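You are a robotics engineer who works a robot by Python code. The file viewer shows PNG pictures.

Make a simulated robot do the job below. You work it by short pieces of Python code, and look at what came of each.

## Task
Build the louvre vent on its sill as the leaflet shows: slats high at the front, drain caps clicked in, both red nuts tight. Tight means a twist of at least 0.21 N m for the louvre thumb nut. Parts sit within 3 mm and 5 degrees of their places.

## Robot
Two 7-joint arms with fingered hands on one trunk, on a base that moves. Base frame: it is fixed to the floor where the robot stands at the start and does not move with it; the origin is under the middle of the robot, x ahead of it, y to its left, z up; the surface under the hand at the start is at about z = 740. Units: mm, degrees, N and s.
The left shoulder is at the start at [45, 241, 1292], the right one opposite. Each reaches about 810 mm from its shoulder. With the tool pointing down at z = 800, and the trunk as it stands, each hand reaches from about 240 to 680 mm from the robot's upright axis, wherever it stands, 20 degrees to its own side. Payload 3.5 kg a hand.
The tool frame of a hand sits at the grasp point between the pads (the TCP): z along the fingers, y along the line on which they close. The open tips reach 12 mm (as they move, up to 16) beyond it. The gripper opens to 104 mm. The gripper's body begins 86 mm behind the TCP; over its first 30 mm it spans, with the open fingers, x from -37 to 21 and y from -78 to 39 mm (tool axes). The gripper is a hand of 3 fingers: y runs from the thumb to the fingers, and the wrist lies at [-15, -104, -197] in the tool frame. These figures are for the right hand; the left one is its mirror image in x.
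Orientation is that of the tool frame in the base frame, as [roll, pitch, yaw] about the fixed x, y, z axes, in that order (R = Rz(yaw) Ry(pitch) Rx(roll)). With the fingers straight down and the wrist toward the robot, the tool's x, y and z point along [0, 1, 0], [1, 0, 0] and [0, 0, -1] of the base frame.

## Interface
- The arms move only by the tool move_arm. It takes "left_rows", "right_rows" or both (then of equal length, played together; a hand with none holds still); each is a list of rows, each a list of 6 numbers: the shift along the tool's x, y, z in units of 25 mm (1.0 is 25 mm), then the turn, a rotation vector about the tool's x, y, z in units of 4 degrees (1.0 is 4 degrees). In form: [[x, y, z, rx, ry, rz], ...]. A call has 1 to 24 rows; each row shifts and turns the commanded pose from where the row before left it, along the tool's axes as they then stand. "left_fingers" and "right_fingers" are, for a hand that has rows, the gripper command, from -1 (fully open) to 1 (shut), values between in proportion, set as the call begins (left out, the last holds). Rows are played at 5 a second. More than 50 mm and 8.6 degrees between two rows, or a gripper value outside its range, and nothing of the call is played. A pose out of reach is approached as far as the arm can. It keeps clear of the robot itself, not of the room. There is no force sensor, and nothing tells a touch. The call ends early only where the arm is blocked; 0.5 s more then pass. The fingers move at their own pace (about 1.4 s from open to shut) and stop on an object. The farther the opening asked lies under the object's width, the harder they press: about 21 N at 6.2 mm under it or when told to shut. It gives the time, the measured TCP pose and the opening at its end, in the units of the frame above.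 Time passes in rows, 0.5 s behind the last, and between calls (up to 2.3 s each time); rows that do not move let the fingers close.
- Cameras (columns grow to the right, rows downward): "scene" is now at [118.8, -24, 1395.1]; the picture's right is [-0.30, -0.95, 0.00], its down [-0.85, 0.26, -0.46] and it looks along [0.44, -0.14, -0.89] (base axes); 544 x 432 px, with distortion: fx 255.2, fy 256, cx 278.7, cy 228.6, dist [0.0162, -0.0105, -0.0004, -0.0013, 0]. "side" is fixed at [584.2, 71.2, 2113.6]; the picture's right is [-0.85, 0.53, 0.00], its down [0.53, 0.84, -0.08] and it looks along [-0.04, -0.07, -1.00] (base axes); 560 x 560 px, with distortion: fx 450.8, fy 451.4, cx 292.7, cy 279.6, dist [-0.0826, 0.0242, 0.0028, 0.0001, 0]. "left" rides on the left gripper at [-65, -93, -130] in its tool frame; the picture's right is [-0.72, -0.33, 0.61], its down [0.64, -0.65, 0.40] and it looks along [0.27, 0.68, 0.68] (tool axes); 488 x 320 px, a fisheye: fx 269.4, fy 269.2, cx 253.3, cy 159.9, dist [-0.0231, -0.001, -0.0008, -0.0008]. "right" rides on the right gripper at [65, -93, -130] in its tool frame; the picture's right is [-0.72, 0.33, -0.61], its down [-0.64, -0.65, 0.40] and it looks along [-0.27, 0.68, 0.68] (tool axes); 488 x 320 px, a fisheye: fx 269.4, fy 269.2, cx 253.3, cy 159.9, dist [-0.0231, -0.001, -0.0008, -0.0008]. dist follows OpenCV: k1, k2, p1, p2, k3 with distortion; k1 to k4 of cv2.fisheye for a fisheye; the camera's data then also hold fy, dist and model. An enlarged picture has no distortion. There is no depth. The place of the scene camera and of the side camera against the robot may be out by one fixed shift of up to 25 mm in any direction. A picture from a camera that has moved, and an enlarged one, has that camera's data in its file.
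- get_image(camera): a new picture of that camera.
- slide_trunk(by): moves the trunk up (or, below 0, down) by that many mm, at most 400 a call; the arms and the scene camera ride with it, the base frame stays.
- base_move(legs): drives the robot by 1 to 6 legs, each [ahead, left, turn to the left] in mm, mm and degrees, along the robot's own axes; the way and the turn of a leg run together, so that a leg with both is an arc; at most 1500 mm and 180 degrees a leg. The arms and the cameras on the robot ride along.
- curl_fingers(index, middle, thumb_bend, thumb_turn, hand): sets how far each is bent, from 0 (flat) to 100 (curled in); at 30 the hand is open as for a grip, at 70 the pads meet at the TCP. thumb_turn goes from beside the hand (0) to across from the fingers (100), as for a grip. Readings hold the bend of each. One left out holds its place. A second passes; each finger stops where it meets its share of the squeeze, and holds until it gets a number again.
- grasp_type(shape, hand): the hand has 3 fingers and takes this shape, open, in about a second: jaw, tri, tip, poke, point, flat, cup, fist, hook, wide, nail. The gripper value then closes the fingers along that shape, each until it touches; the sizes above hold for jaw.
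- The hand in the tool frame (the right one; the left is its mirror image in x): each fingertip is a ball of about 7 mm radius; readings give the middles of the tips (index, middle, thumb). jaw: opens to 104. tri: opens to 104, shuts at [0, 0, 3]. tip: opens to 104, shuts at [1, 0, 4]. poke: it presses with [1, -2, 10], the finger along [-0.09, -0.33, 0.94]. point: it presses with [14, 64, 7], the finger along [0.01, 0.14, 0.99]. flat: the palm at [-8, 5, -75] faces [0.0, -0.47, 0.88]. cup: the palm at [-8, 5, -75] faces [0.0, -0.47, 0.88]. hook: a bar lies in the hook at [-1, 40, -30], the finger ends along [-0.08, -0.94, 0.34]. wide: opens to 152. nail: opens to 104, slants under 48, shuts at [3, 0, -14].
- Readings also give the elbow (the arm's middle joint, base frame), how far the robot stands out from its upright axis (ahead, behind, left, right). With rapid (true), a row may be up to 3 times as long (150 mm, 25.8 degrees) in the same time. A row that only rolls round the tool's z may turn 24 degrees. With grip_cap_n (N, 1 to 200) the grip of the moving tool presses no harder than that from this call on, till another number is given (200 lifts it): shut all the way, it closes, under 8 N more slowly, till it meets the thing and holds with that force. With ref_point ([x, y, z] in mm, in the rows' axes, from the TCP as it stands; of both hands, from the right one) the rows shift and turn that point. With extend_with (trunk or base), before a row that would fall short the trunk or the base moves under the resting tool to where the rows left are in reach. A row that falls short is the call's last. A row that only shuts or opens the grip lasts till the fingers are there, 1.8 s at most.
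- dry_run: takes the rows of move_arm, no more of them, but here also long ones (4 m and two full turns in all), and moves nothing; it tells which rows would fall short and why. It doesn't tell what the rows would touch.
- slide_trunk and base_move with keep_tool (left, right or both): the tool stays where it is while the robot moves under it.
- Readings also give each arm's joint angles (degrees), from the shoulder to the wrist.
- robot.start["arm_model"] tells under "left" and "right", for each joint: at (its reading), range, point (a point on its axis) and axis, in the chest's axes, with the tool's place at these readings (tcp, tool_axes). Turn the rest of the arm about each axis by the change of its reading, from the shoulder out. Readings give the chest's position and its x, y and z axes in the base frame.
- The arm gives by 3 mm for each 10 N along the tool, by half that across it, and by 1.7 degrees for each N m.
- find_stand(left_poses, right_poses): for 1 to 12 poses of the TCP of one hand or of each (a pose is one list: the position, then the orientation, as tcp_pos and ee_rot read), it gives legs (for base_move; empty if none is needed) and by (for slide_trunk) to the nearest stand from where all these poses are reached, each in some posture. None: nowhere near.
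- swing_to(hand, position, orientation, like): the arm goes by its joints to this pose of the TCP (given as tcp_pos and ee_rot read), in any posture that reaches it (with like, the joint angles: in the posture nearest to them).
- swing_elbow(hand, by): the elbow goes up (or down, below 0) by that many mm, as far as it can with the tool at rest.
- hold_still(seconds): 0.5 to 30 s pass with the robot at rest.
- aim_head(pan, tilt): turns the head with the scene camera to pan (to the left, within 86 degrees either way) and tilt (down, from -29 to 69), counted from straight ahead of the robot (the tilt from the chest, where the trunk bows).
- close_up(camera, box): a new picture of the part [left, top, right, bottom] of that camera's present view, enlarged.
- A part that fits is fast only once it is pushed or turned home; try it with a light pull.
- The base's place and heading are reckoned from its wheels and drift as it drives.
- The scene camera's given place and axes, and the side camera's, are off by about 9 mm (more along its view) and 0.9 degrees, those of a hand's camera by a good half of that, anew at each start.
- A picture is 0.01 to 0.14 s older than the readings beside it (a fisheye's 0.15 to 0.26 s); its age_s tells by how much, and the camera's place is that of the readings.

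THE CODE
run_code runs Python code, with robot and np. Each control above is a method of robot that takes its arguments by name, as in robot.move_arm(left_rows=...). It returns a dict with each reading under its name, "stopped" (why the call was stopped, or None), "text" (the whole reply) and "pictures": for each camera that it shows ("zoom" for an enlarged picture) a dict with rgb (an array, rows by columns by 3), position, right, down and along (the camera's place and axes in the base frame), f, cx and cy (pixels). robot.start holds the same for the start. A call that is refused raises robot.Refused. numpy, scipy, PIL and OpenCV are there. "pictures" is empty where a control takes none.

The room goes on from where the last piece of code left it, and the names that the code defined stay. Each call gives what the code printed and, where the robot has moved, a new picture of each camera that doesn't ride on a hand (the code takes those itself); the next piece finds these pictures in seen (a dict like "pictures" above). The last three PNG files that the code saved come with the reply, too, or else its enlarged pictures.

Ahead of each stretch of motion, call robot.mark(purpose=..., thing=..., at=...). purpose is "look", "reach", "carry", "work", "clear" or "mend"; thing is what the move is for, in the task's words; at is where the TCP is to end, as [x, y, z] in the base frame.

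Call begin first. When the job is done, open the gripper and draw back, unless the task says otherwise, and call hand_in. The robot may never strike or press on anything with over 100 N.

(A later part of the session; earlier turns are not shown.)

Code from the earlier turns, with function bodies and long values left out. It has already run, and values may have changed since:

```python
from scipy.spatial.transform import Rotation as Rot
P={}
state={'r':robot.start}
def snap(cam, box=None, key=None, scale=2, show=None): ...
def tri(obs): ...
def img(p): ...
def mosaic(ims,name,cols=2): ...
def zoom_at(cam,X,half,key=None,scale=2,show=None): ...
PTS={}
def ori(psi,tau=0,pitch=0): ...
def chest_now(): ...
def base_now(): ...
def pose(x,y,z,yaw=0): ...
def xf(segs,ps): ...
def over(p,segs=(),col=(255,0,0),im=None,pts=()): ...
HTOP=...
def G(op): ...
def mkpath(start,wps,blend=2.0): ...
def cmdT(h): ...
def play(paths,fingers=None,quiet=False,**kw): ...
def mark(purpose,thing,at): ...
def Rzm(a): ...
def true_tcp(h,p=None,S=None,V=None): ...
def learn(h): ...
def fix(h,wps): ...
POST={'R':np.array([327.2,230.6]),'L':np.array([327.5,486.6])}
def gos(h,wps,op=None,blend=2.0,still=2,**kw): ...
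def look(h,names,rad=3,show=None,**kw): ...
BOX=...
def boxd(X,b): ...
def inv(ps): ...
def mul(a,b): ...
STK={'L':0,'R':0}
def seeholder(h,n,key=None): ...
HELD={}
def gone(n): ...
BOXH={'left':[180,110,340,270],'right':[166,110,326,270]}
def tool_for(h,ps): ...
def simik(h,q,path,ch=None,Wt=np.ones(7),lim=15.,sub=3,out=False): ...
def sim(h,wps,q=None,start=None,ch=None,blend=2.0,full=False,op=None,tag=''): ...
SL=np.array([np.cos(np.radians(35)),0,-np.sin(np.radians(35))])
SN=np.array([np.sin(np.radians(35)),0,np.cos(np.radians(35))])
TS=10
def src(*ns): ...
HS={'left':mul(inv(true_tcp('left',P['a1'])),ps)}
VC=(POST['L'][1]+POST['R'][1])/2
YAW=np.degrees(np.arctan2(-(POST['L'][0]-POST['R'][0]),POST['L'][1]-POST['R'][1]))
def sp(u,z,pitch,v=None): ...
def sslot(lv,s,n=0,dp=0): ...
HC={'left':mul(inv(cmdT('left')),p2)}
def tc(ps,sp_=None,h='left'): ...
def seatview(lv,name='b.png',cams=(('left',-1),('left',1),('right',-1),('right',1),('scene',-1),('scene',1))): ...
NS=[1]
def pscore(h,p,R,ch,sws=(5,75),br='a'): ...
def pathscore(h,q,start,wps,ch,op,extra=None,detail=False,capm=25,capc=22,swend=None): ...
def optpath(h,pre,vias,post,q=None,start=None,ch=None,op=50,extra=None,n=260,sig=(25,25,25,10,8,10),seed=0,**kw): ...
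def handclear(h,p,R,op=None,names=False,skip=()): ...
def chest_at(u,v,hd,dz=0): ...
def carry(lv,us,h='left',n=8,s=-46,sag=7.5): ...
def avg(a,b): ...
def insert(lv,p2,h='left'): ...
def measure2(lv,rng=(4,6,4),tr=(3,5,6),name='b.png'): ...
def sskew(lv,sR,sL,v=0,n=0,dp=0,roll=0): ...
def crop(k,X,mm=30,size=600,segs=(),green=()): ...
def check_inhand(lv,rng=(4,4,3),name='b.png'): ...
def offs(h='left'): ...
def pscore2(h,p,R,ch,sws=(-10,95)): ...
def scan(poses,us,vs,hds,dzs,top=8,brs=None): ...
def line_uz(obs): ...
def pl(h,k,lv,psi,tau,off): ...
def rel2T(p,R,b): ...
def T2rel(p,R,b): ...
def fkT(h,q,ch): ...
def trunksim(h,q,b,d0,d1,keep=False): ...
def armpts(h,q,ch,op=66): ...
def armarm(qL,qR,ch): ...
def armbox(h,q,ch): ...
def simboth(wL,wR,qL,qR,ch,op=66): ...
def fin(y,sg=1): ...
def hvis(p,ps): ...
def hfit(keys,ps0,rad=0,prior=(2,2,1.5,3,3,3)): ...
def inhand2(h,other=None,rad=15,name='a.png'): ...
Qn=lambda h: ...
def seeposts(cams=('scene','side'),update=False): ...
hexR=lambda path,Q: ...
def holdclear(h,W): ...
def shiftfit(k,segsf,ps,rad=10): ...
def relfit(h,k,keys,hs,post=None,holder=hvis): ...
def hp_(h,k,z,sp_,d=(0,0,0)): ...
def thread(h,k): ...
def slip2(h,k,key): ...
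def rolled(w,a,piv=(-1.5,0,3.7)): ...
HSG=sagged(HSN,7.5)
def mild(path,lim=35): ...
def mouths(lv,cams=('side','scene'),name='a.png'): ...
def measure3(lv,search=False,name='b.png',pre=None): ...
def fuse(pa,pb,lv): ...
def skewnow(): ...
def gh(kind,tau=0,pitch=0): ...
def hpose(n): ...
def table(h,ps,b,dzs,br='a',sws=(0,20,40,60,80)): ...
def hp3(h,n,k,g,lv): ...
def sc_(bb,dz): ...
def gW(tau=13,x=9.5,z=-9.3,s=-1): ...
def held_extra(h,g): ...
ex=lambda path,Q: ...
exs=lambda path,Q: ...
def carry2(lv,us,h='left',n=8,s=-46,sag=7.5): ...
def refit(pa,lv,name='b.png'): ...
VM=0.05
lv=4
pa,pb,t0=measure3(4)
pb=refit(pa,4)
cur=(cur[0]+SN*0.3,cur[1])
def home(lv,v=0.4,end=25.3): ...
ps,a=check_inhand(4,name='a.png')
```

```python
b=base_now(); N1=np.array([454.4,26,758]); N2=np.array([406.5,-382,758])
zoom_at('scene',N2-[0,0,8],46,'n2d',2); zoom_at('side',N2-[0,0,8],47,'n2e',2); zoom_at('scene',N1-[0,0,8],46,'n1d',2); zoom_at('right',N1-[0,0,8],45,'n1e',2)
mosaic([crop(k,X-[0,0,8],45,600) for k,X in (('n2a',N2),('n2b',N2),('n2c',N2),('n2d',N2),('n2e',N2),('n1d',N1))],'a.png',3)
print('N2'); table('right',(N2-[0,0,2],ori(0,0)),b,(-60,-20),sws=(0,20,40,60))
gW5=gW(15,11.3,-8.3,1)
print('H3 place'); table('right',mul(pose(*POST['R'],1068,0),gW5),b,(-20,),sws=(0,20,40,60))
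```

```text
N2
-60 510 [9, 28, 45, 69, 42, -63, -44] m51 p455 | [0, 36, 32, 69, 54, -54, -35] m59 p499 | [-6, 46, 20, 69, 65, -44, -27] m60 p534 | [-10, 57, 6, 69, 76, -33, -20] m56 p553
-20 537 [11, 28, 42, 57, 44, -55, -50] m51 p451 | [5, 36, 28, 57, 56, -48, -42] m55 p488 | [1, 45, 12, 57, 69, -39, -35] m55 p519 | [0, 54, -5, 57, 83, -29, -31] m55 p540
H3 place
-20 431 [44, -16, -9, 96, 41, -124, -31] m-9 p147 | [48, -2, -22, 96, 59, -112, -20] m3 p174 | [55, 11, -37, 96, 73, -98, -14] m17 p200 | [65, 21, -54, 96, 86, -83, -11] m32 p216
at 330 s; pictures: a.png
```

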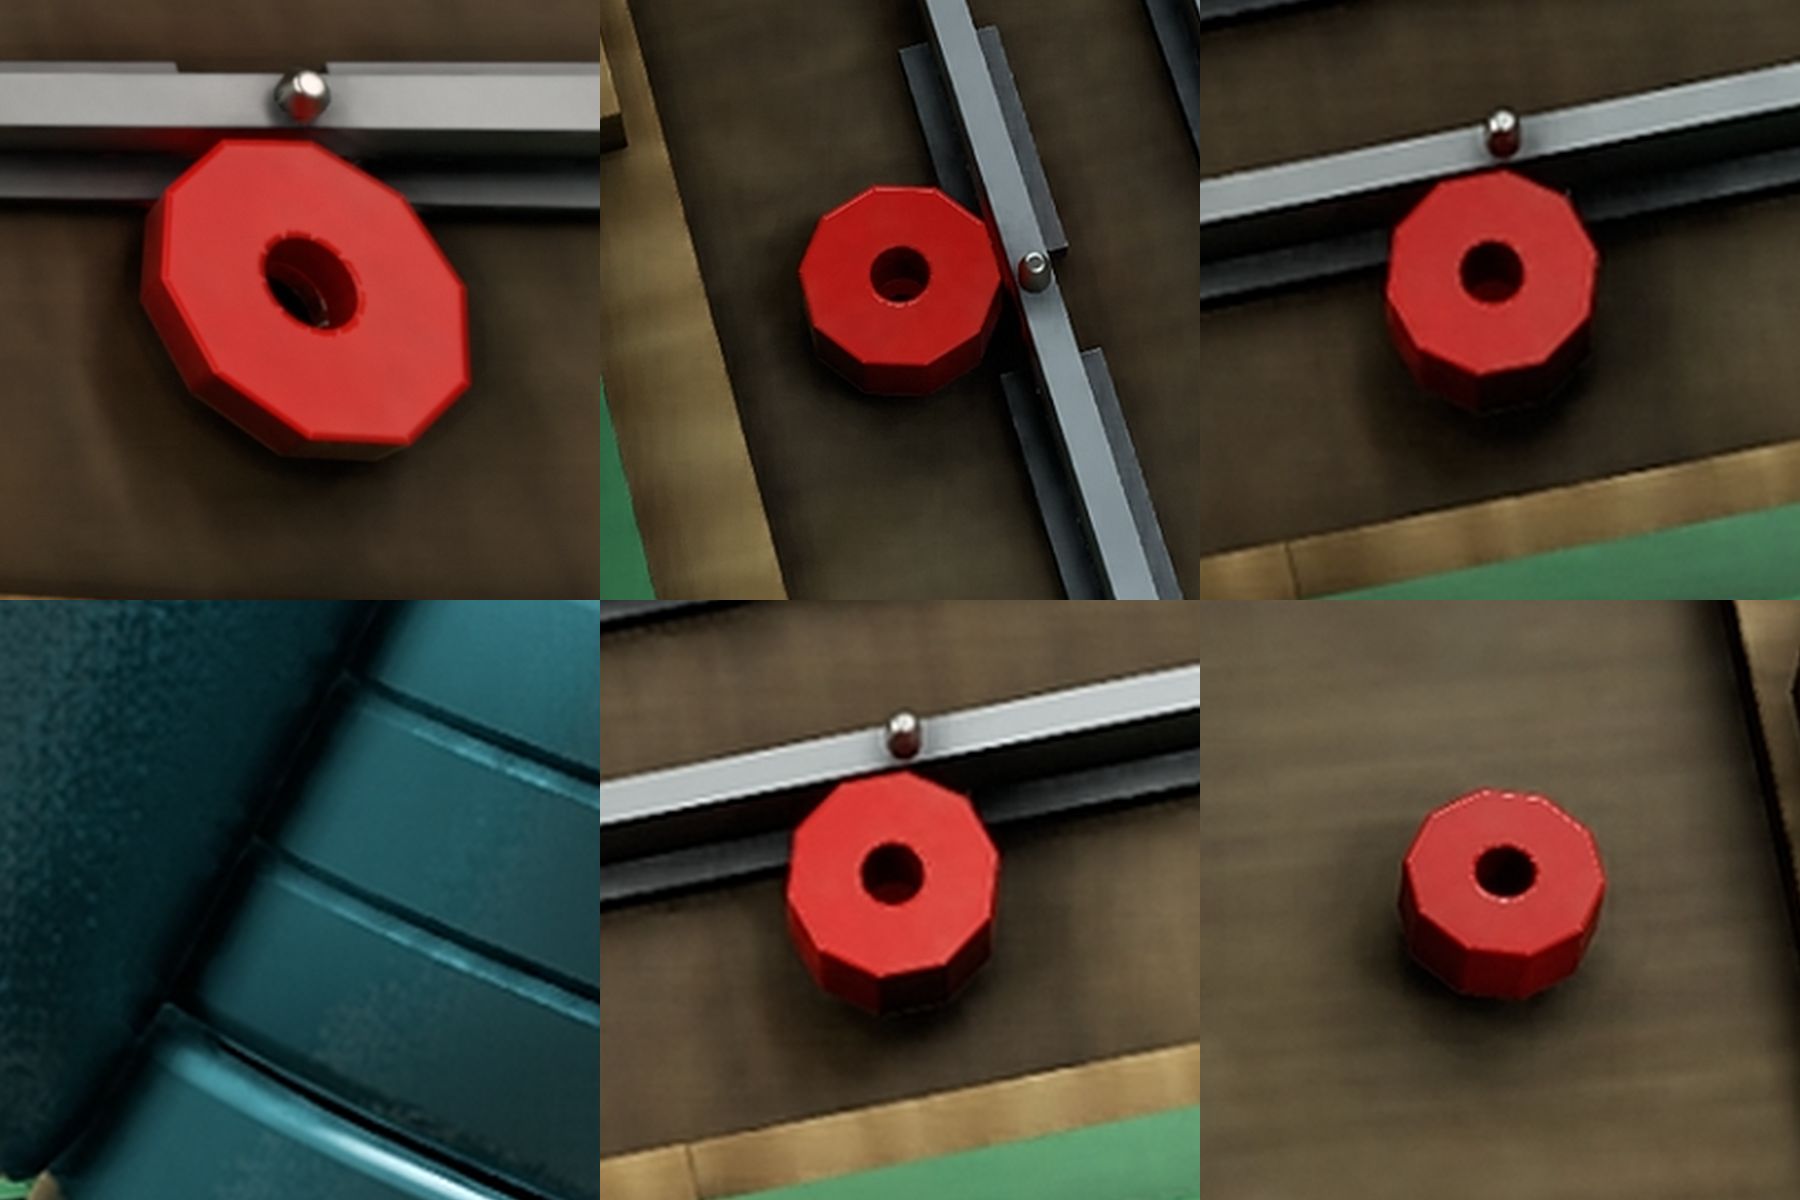

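```python
X=PTS['H10']; zoom_at('scene',X,70,'h1',2); zoom_at('side',X,80,'h2',2); zoom_at('side',(426,820,750),130,'h3',2); zoom_at('scene',(426,820,750),130,'h4',2)
grid=[(np.array([u,600,740.]),np.array([u,850,740.])) for u in(550,600,650,700)]+[(np.array([550,v,740.]),np.array([700,v,740.])) for v in(600,650,700,750,800,850)]
mosaic([crop('h1',X,120,900,segs=xf(HTOP,hpose('H10')),green=grid),crop('h2',X,130,900,segs=xf(HTOP,hpose('H10')),green=grid)],'a.png',2)
mosaic([crop('h4',np.array([426,820,750.]),170,900),crop('h3',np.array([426,820,750.]),170,900)],'b.png',2)
```

```text
at 330 s; pictures: a.png, b.png
```

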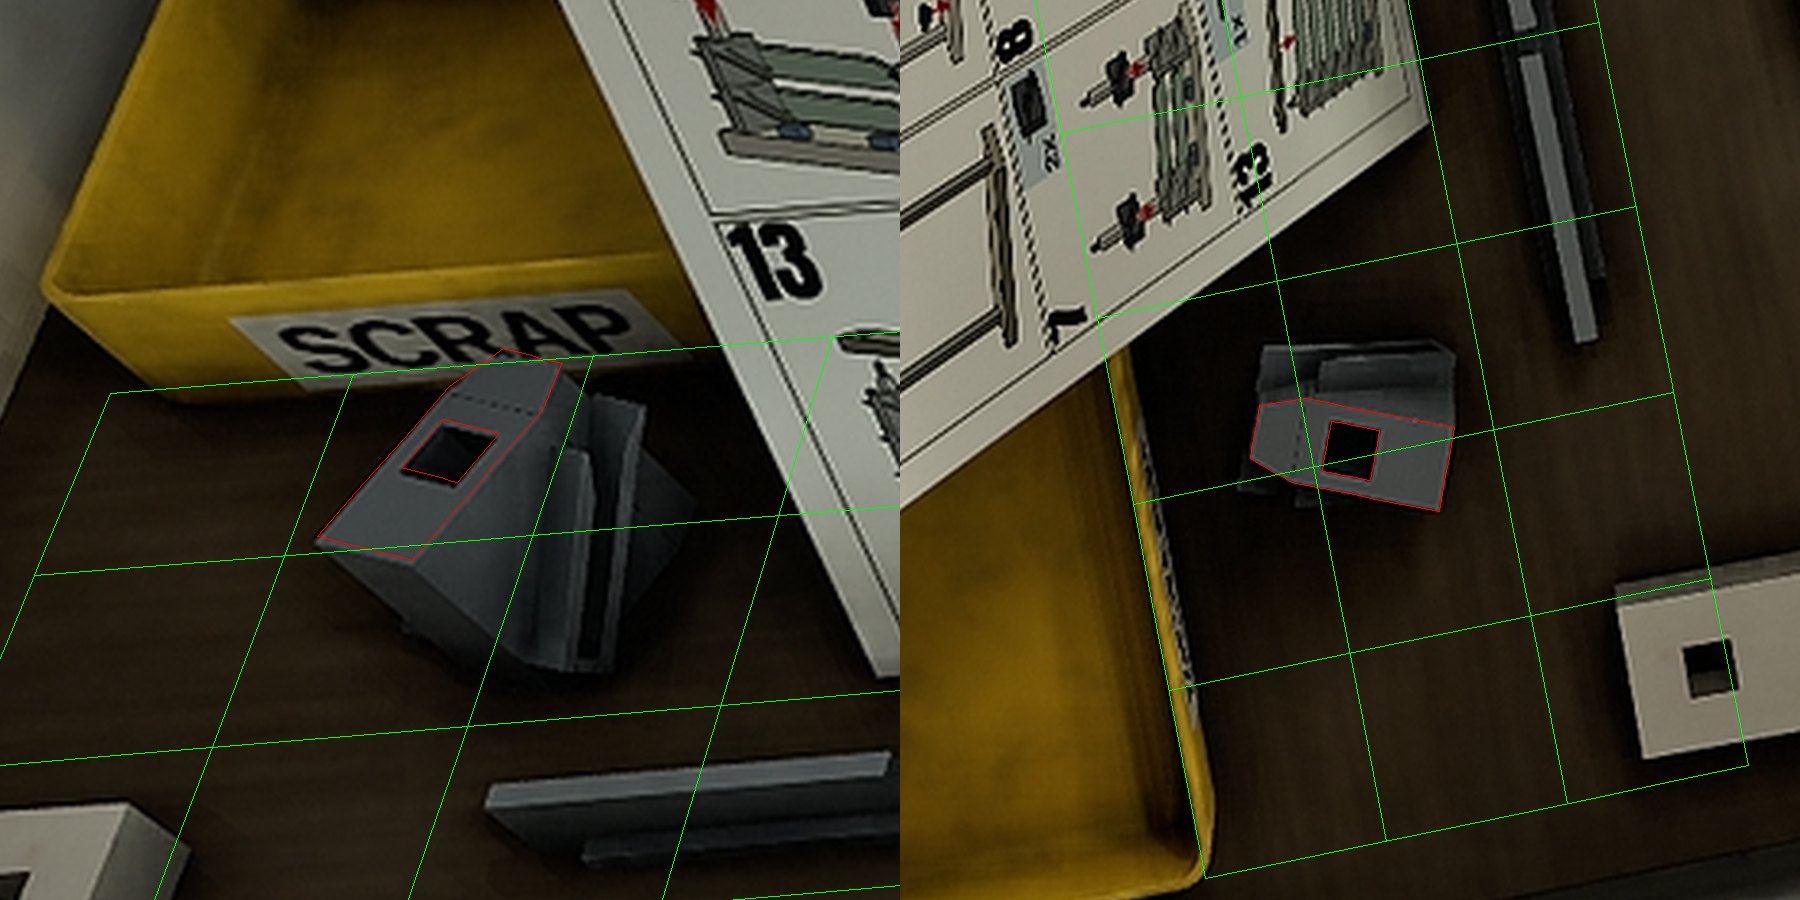

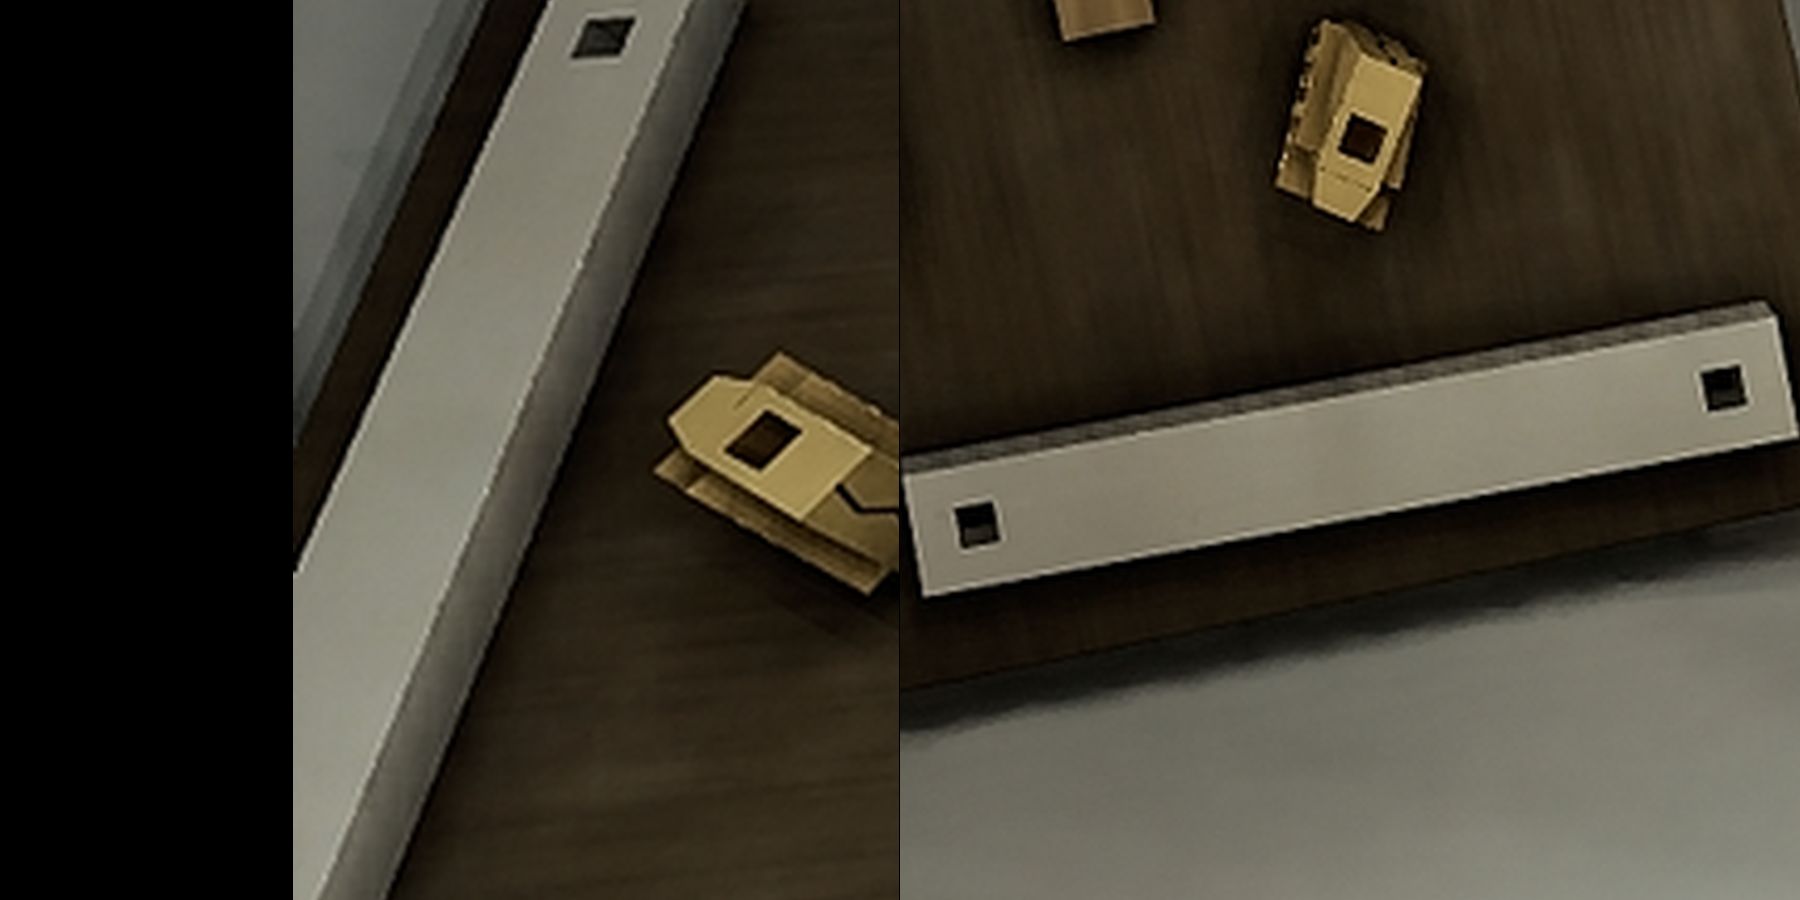

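```python
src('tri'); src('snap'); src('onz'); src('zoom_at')
snap('scene',[40,60,260,236],'g1',2); snap('side',[190,300,330,510],'g2',2)
im1=img('g1'); im2=img('g2'); print(im1.size,im2.size); mosaic([im1,im2],'a.png',2)
```

```text
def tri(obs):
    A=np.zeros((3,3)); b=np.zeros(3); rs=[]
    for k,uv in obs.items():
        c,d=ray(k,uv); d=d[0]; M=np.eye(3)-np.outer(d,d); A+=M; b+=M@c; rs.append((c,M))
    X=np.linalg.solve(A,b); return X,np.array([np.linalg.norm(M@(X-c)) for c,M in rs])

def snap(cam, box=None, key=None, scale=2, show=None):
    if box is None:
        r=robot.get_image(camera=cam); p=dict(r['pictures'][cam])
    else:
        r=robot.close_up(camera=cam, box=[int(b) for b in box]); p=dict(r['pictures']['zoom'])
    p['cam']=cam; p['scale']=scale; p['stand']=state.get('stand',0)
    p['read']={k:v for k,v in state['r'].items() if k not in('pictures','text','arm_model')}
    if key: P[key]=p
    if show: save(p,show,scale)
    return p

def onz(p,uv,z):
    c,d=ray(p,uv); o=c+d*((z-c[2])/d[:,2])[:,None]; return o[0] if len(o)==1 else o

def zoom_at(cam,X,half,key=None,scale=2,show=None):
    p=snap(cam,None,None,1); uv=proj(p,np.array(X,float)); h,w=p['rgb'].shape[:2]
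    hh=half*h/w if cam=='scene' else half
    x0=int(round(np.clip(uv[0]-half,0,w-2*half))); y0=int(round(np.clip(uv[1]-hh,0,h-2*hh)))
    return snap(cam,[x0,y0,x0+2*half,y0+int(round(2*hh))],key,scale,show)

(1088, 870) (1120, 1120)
at 330 s; pictures: none, as the robot has not moved
```

```python
im1.save('a.png'); im2.save('b.png')
```

```text
at 330 s; pictures: a.png, b.png
```

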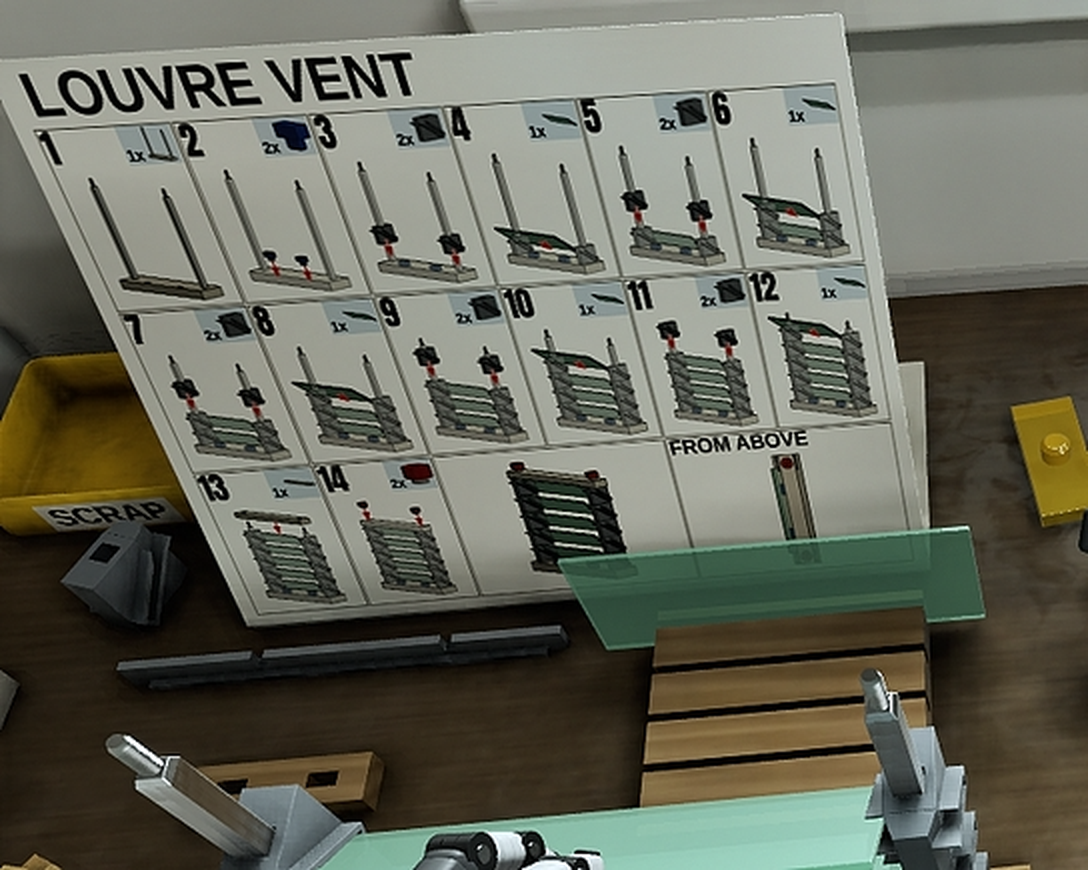

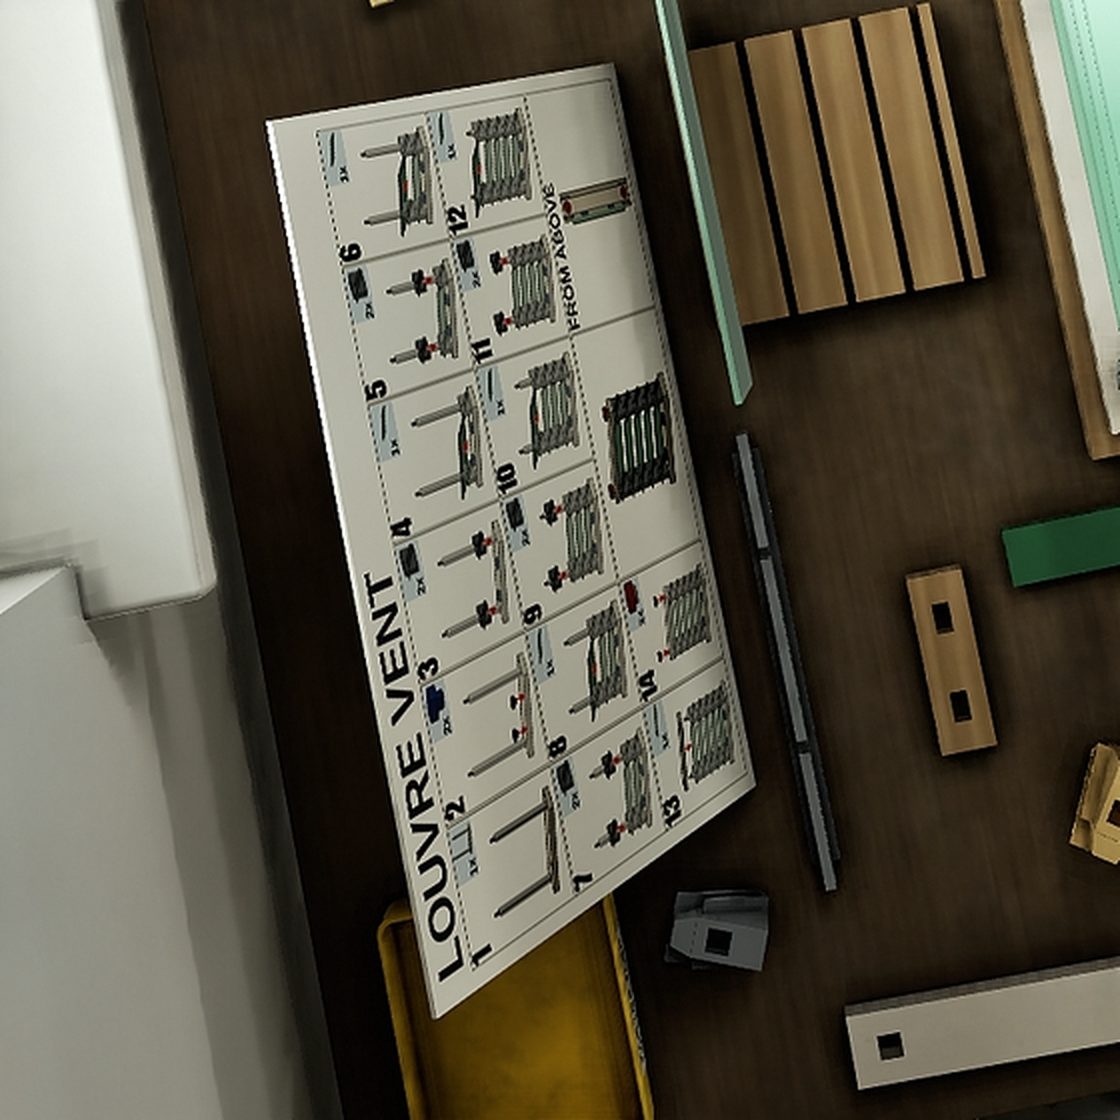

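```python
A_=tri({'g1':(247,627),'g2':(756,787)}); B_=tri({'g1':(841,14),'g2':(271,121)}); print(A_,B_)
u0,z0=A_[0][0],A_[0][2]; u1,z1=B_[0][0],B_[0][2]
BOX.pop('leaflet',None)
for i in range(6):
    za,zb=np.interp([i,i+1],[0,6],[z0,z1]); BOX[f'leaf{i}']=((np.interp(za,[z0,z1],[u0,u1])-2,B_[0][1]-3,za),(u1+5,A_[0][1]+3,zb))
BOX['bin']=((692,690,739),(830,870,800))
def held_extra(h,g,gg=None,keys=None):
    gg=np.array([(x,y,z) for x in(-27,0,26) for y in(-19,0,19) for z in(-42,0)]) if gg is None else gg; gi=inv(g); X0=gg@gi[1].T+gi[0]
    def f(path,Q):
        o=99
        for p,R in path[2:]:
            X=X0@R.T+p
            o=min(o,*[boxd(X,((POST[k][0]-6,POST[k][1]-6,769),(POST[k][0]+6,POST[k][1]+6,1012))).min()+8 for k in POST],*[boxd(X,BOX[k]).min() for k in BOX if k.startswith(keys or('slats','louvre','leaf','bin','wall'))])
        return o
    return f
NS[0]=4
def setboxes():
    if NS[0]<5: BOX['slats']=((558,211,739),(567,446,821))
    else: BOX.pop('slats',None)
    BOX['louvre']=((282,240,769),(353,478,769.4+42*NS[0]+11))
    for k in POST: BOX['stack'+k]=((POST[k][0]-26,POST[k][1]-19,769),(POST[k][0]+26,POST[k][1]+19,769.4+42*STK[k]))
setboxes()
for tau in (10,15,25):
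    g=gW(tau,11.3,-8.3,-1); print(tau,handclear('left',*mul(hpose('H10'),g),38,True))
gL=gW(15,11.3,-8.3,-1)
P6=[('left',*mul(hpose('H10'),gL),(0,80)),('left',*mul(pose(*POST['L'],1064,0),gL),(0,80)),('left',*mul(pose(*POST['L'],979.4,0),gL),(0,80)),('left',(560.3,329,809),ori(0,TS),(45,90))]
res=[]
for u in(-40,-20,0,20,40):
    for v in (200,230,260):
        for hd in (-15,0,15,30):
            for dz in (-140,-100,-60,-20,20):
                ch=chest_at(u,v,hd,dz); s=[round(pscore(*x[:3],ch,x[3],'a')) for x in P6]; res.append((min(s),u,v,hd,dz,s))
res.sort(key=lambda r:-r[0]); [print(r) for r in res[:10]];
print('pick only'); res.sort(key=lambda r:-r[5][0]); [print(r) for r in res[:5]];
```

```text
(array([600.69, 666.88, 743.56]), array([0.25, 0.25])) (array([ 750.39,  245.7 , 1004.27]), array([0.05, 0.05]))
10 {'leaf1': 21, 'leaf2': 30, 'leaf3': 24, 'H10': -2}
15 {'leaf1': 25, 'H10': -2}
25 {'H10': -2}
(25, -40, 260, -15, -60, [38, 25, 26, 27])
(23, -40, 230, -15, -60, [31, 27, 29, 23])
(23, -40, 260, -15, -100, [51, 24, 23, 27])
(23, -20, 200, -15, -60, [33, 23, 28, 25])
(23, -20, 230, -15, -60, [41, 23, 25, 29])
(23, 0, 200, -15, -20, [23, 24, 28, 33])
(23, 40, 230, 0, -20, [27, 23, 27, 24])
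(22, -40, 230, -15, -100, [46, 25, 26, 22])
(22, -20, 260, -15, -20, [30, 22, 26, 33])
(21, -20, 230, -15, -100, [53, 22, 21, 29])
pick only
(17, 0, 230, -15, -100, [59, 18, 17, 34])
(15, 0, 230, -15, -140, [59, 18, 15, 27])
(15, 20, 200, -15, -140, [59, 15, 15, 22])
(13, 20, 230, -15, -100, [59, 14, 13, 30])
(12, 20, 260, -15, -60, [59, 12, 13, 40])
at 330 s; pictures: none, as the robot has not moved
```

```python
RC=np.array([426.6,820.05,755.6]); RY=np.degrees(np.arctan2(817.1-823,554.5-298.7)); print(RY)
def grail(tau): R=ori(90,tau); return np.array([0,0,-7.])-R@[0,0,3.7],R
P6r=P6+[('left',*mul(pose(*RC,RY),grail(0)),(0,80))]
res=[]
for u in(-30,-10,10,30):
    for v in (200,230,260):
        for hd in (-20,-15,-10,-5,0,5):
            ch=chest_at(u,v,hd,-20); s=[round(pscore(*x[:3],ch,x[3],'a')) for x in P6r]; res.append((min(s),u,v,hd,s))
res.sort(key=lambda r:-r[0]); [print(r) for r in res[:12]];
P7=[('left',*mul(sp(335,979.4+46,55),inv(HSG)),(45,90)),('left',*mul(sslot(5,-52,15),inv(HSG)),(45,90)),('left',*mul(sslot(5,25),inv(HSG)),(45,90))]+[('left',*mul(pose(327,VC,z,-90),grail(0)),(0,90)) for z in(1040,996)]
for dz in (-20,40,100):
    res=[]
    for u in(-260,-220,-180,-140,-100,-60):
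        for v in (160,200,230,260):
            for hd in (-20,-10,0,10):
                ch=chest_at(u,v,hd,dz); s=[round(pscore(*x[:3],ch,x[3],'a')) for x in P7]; res.append((min(s),u,v,hd,dz,s))
    res.sort(key=lambda r:-r[0]); [print(r) for r in res[:6]];
```

```text
-1.3212868365491492
(24, -10, 260, -10, [26, 24, 28, 29, 47])
(23, -30, 230, -20, [23, 24, 28, 35, 51])
(23, -30, 260, -15, [23, 25, 29, 31, 49])
(23, -10, 230, -15, [27, 23, 27, 33, 52])
(23, 10, 260, -5, [28, 23, 27, 27, 46])
(23, 30, 260, 0, [29, 23, 27, 24, 44])
(22, 10, 200, -15, [29, 22, 26, 35, 51])
(22, 10, 230, -10, [30, 22, 26, 31, 51])
(22, 30, 200, -5, [22, 24, 28, 26, 50])
(21, -30, 260, -20, [32, 21, 25, 38, 50])
(21, -10, 200, -20, [24, 21, 27, 37, 48])
(21, 30, 200, -10, [32, 21, 25, 33, 54])
(33, -260, 260, 10, -20, [48, 33, 47, 33, 33])
(31, -260, 230, 10, -20, [46, 31, 51, 38, 38])
(30, -260, 160, 10, -20, [45, 30, 43, 48, 47])
(30, -260, 200, 10, -20, [45, 30, 48, 43, 42])
(26, -220, 260, 10, -20, [39, 26, 46, 37, 38])
(25, -260, 260, 0, -20, [38, 25, 45, 39, 43])
(38, -260, 260, 0, 40, [52, 38, 45, 46, 46])
(38, -220, 230, 10, 40, [51, 38, 42, 41, 40])
(37, -260, 230, 0, 40, [50, 37, 42, 48, 50])
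(37, -220, 200, 10, 40, [49, 37, 38, 46, 45])
(36, -260, 200, 0, 40, [48, 36, 38, 50, 54])
(36, -220, 260, 10, 40, [48, 39, 45, 37, 36])
(39, -180, 260, 0, 100, [50, 42, 39, 43, 48])
(39, -140, 260, 10, 100, [50, 42, 39, 42, 41])
(38, -220, 260, -10, 100, [49, 41, 38, 45, 49])
(37, -260, 260, -20, 100, [47, 41, 37, 44, 49])
(37, -140, 260, 0, 100, [46, 38, 42, 37, 42])
(36, -180, 230, 0, 100, [46, 41, 36, 44, 49])
at 330 s; pictures: none, as the robot has not moved
```

```python
look('right',['H3']); psR=seeholder('right','H3'); learn('right')
over('rightH',xf(HTOP,psR)).resize((700,700)).save('a.png')
S6=(-10,260,-10); b=base_now(); ch=chest_now()
def premove(ps,b0,b1):
    R=Rzm(b0[2]-b1[2]); return R@(np.array(ps[0])-[b1[0],b1[1],0])+[b0[0],b0[1],0],R@ps[1]
pkL=mul(hpose('H10'),gL); postL=(pkL[0]+[-22,-20,72],pkL[1]); parkL=premove(postL,b,S6); print(pkL[0],parkL[0],handclear('left',*parkL,38,True))
c,Rc=cmdT('left'); st=(c-SL*55,Rc); q0=simik('left',state['r']['left_joint angles'],mkpath((c,Rc),[(*st,22)],1.0))
cand=[]
for sd,v in enumerate(([(230,520,985,20,10,50),(290,700,930,60,-5,20)],[(225,600,960,35,5,40)])):
    W,qe=optpath('left',[],v,[(*parkL,35)],q=q0,start=st,op=38,n=280,seed=sd); cand.append(W); sim('left',W,q=q0,start=st,op=38)
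```

```text
right {'H3': ([-0.5, 0.1], np.float64(13.9), 'ok')}
right H3 seen at [-0.03 -0.06  0.  ] 0.5 0.08 120
right true-cmd [-0.78 -0.4   1.36] [ 0.04 -0.08 -0.29]
[624.36 738.26 776.98] [344.17 799.65 848.98] {}
left score 7.1 {'m': 20, 'q6': 60, 'post': 123, 'torso': 81, 'wall': 146, 'hand': 22, 'err': 0, 'rows': 16, 'jump': 13} vias [[228, 482, 879, 46, 41, 61], [282, 557, 854, 52, 28, 41]] q [46, 58, -61, 70, 29, -60, 111] 279
 left 16 rows; margin 20 (j4) min|q6| 60 err 0.0 {'louvre': 22, 'stackL': 28} q [46, 58, -61, 70, 29, -60, 111] elbow [  19.  666. 1143.]
left score 7.6 {'m': 18, 'q6': 59, 'post': 144, 'torso': 82, 'wall': 133, 'hand': 22, 'err': 0, 'rows': 15, 'jump': 13} vias [[239, 624, 907, 57, 31, 44]] q [48, 59, -65, 70, 30, -59, 113] 279
 left 15 rows; margin 18 (j4) min|q6| 59 err 0.0 {'louvre': 22} q [48, 59, -65, 70, 30, -59, 113] elbow [  21.  668. 1149.]
at 330 s; pictures: a.png
```

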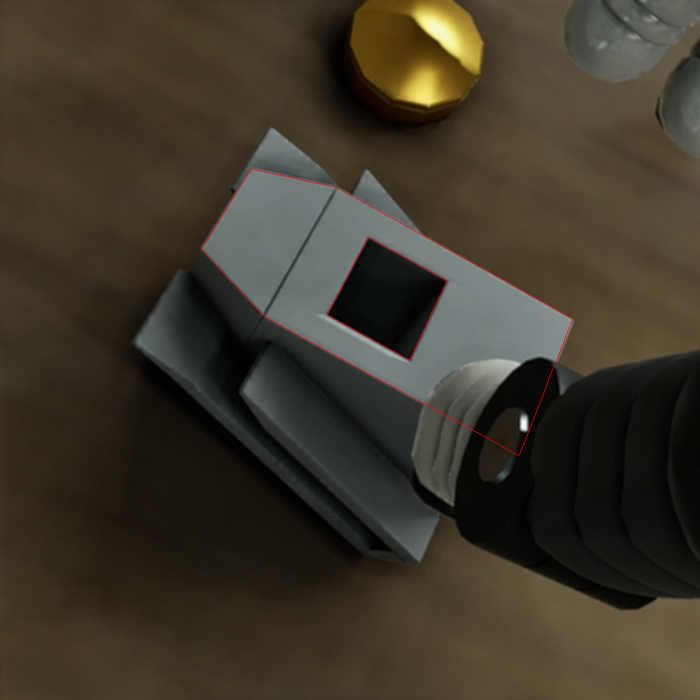

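```python
gR=gW(15,11.3,-8.3,1); pkR=mul(psR,gR); wR=fix('right',[(pkR[0]+[0,0,20],pkR[1],20),(*pkR,10)])
WL=[(np.array([232,610,928.]),ori(55,30,44)),(*parkL,35)]; sim('left',WL,q=q0,start=st,op=38)
mark('reach','holder',pkR[0])
pR=mkpath(cmdT('right'),wR,1.5)
play({'left':[(c,Rc)]*2+mkpath((c,Rc),[(*st,22)],1.0),'right':pR+[pR[-1]]},{'left':G(24)})
p=snap('right',BOXH['right'],'rightG0',2); psR2=hfit(['rightG0'],psR,6); T_=mul(inv(psR2),true_tcp('right',p)); tips=[(T_[0]+T_[1]@x).round(1) for x in np.array(state['r']['right_fingertips'])]; print(tips)
if np.linalg.norm(tips[2]-[11.5,-27,-7.6])<3:
    play({'left':mkpath(cmdT('left'),WL),'right':[cmdT('right')]},{'left':G(38),'right':1.0},grip_cap_n=11)
    p=snap('right',BOXH['right'],'rightG',2); ps=hfit(['rightG'],psR2,10); HELD['right']=mul(inv(true_tcp('right',p)),ps); gone('H3'); T_=inv(HELD['right'])
    print('tips',[(T_[0]+T_[1]@x).round(1) for x in np.array(state['r']['right_fingertips'])]); over('rightG',xf(HTOP,ps)).resize((700,700)).save('a.png')
    seatview(4,cams=(('side',-1),('side',1),('scene',-1),('scene',1)))
```

```text
left 15 rows; margin 18 (j4) min|q6| 59 err 0.0 {'louvre': 28} q [48, 59, -65, 70, 30, -59, 113] elbow [  21.  668. 1149.]
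left t=331.5 tcp [246.1  360.21 974.7 ] off cmd [-0.14  0.89  0.  ] [ 0.1  -0.15  0.15] open 24.3 q [22, 56, -90, 126, -90, -73, 123] elbow [ -53.  642. 1089.] chest z 1271.9
right t=331.5 tcp [508.19 107.41 776.4 ] off cmd [-2.07 -0.7   0.77] [ 0.04 -0.08 -0.48] open 39.4 q [41, 25, -61, 71, 15, -45, 73] elbow [ 216. -142. 1053.] chest z 1271.9
['rightG0'] shift [-0.63  0.41  0.25] turn [ 0.12 -0.4  -0.11] 0.08 213
[array([ 5.5, 26.9, -8. ]), array([ 21.6,  27.1, -13. ]), array([ 11.4, -28.3,  -8.6])]
left t=334.9 tcp [343.96 798.96 849.5 ] off cmd [-0.22 -0.69  0.52] [-0.49 -0.08  0.04] open 37.8 q [48, 59, -65, 70, 31, -59, 113] elbow [  21.  665. 1152.] chest z 1271.5
right t=334.9 tcp [509.53 107.81 776.2 ] off cmd [-0.73 -0.3   0.57] [ 0.04 -0.17 -0.4 ] open 17.0 q [41, 25, -61, 71, 15, -45, 73] elbow [ 216. -142. 1053.] chest z 1271.5
['rightG'] shift [ 0.47 -0.63 -0.13] turn [-0.11  2.03  2.22] 0.08 207
tips [array([ 5.1, 18.6, -8.3]), array([ 21. ,  16.8, -11.5]), array([  9.7, -15.8,  -9.1])]
at 335 s; pictures: scene, side, a.png, b.png
```

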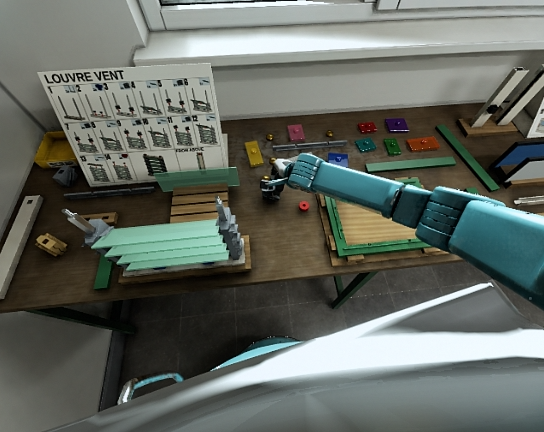

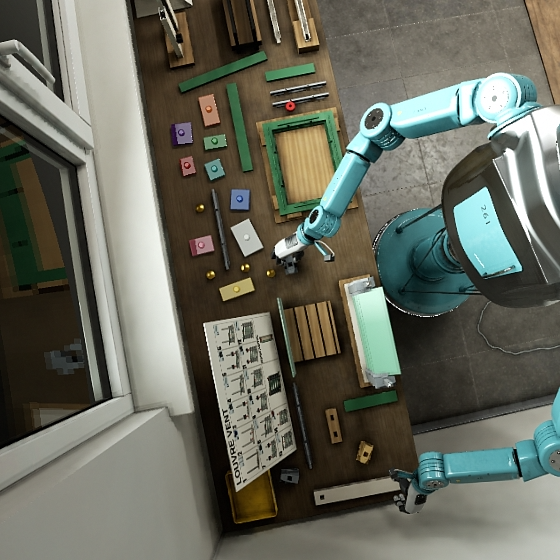

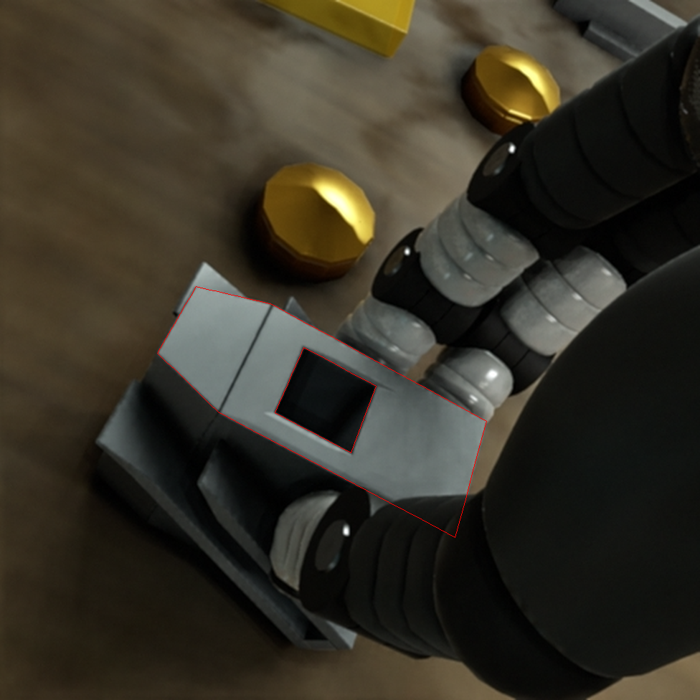

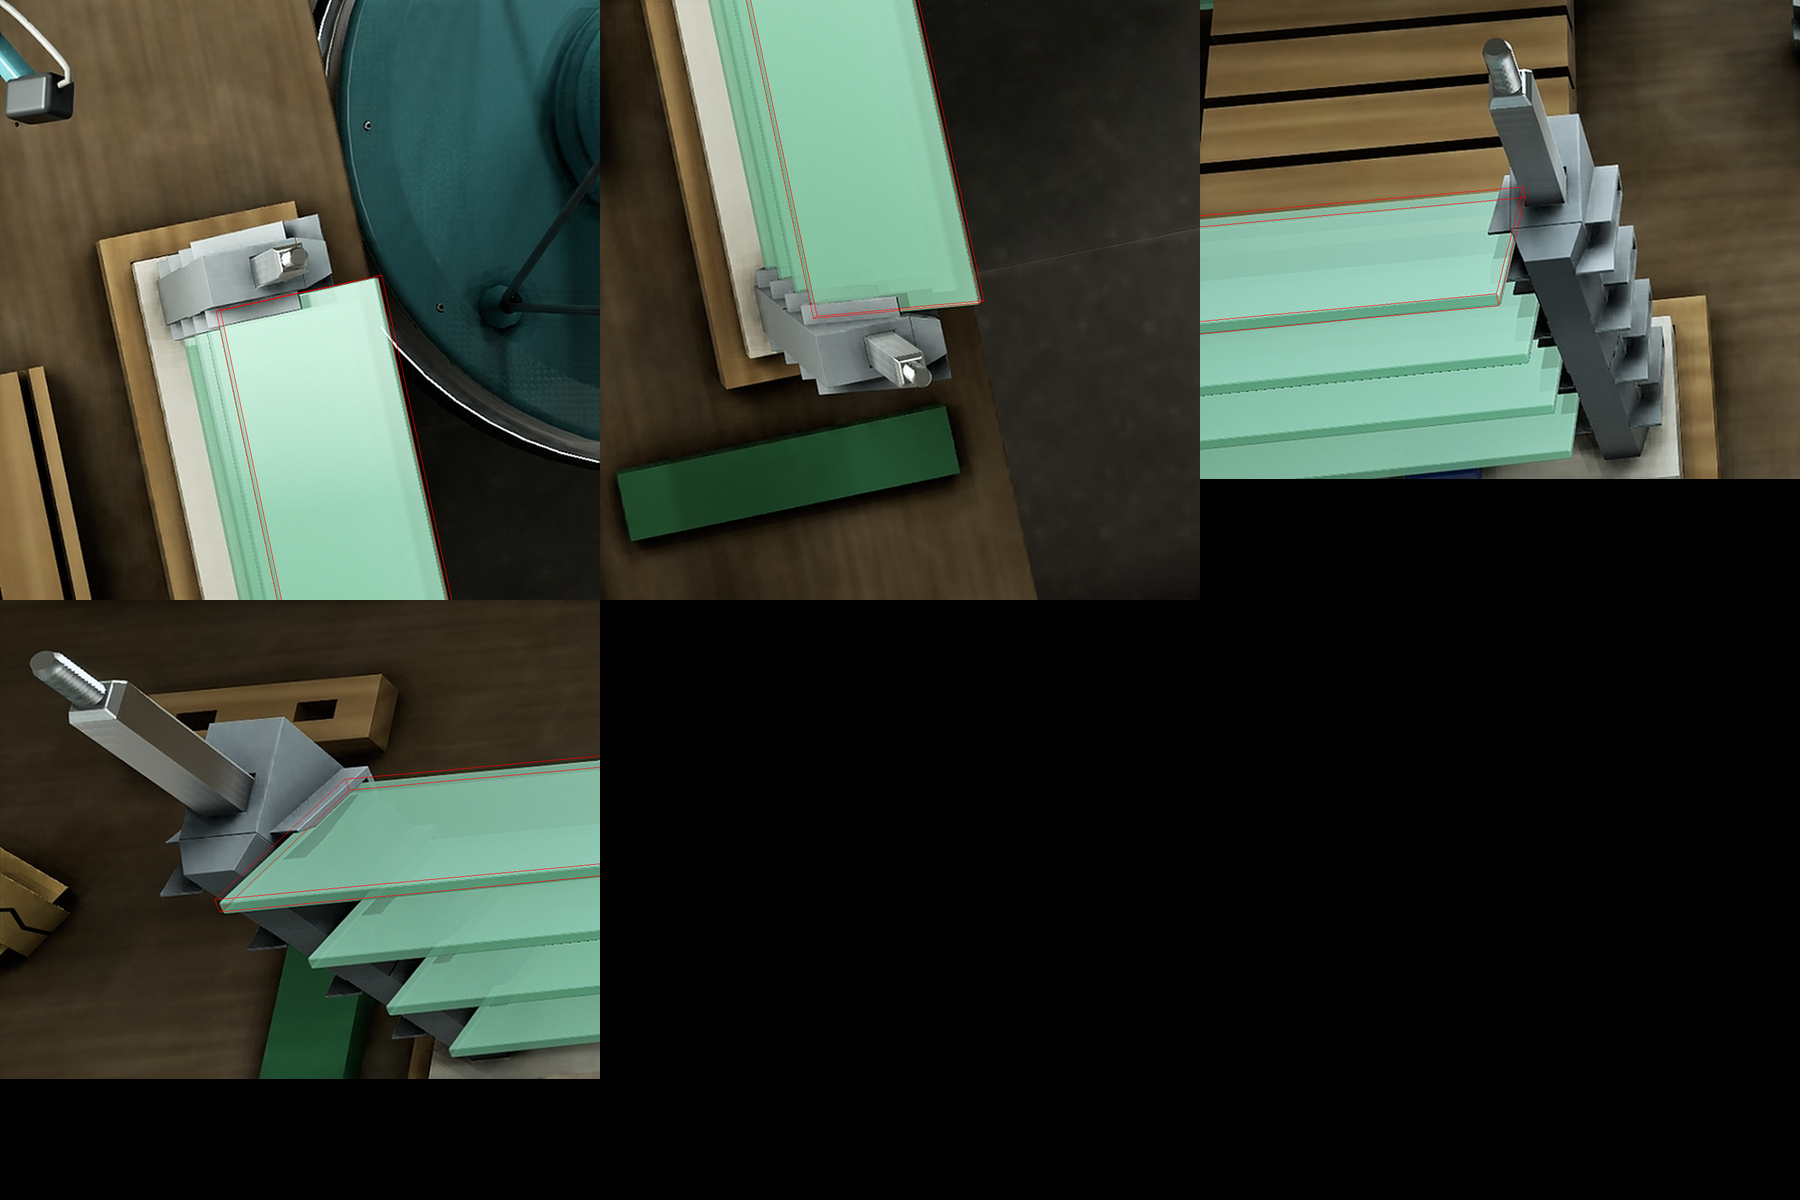

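```python
ch=chest_now(); qR=np.array(state['r']['right_joint angles']); cR=cmdT('right')
lpR=tool_for('right',pose(*POST['R'],1068,YAW)); exR=held_extra('right',inv(HELD['right']))
WR=[(cR[0]+[0,0,50],cR[1],25),(np.array([440,165,1010.]),ori(40,0,5)),(lpR[0]+[22,-14,8],Rzm(-14)@lpR[1]),(*lpR,25)]
s,d,qe=pathscore('right',qR,cR,WR,ch,22,exR,True); print(s,d,qe.round())
if d['m']>15 and d['q6']>22 and d['extra']>15 and d['hand']>15:
    mark('carry','holder',lpR[0]); gos('right',WR,still=2)
    p=snap('right',BOXH['right'],'rightG2',2); t0=true_tcp('right',p); hR=hfit(['rightG2'],mul(t0,HELD['right']),15); HELD['right']=mul(inv(t0),hR)
    zoom_at('right',hR[0]-[0,0,45],52,'yR2',2); zoom_at('scene',hR[0]-[0,0,45],46,'yR3',2); hs=hfit(['yR3'],hR,10,prior=(2,2,2,3,3,3))
    hR2=relfit('right','R',['yR2','yR3'],hR); print(hR2[0],Rot.from_matrix(hR2[1]).as_rotvec(degrees=True))
```

```text
5.562822033266705 {'m': 33, 'q6': 46, 'post': 147, 'torso': 230, 'wall': 952, 'hand': 39, 'err': 0, 'rows': 16, 'jump': 9, 'extra': 22} [ 71.  26. -62.  98.  92. -73.  -9.]
right t=338.6 tcp [ 337.31  231.11 1063.4 ] off cmd [-0.31  0.39  1.03] [ 0.14  0.12 -0.31] open 16.7 q [70, 26, -62, 98, 91, -73, -8] elbow [ 298. -133. 1168.] chest z 1271.9
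['rightG2'] shift [-0.23  0.12 -0.08] turn [ 0.17 -0.93 -0.63] 0.1 207
['yR3'] shift [-0.95 -0.72 -0.21] turn [-0.27  0.42  0.65] 0.1 139
  yR2 right post [ 0.98 -0.01  0.12] holder [ 0.02 -0.02 -0.01] rel [-0.96 -0.01 -0.13] 0.18 71 0.11 265
  yR3 scene post [-0.42 -0.54 -0.42] holder [-0.58 -0.64 -0.65] rel [-0.16 -0.1  -0.24] 0.14 44 0.11 140
  holder correction [-0.98 -0.38  0.57] res [ 0.2  0.2  0.2 -0.2 -0.2 -0.2]
[ 324.83  231.46 1069.7 ] [ 0.37 -0.82 -1.15]
at 339 s; pictures: scene, side, b.png
```

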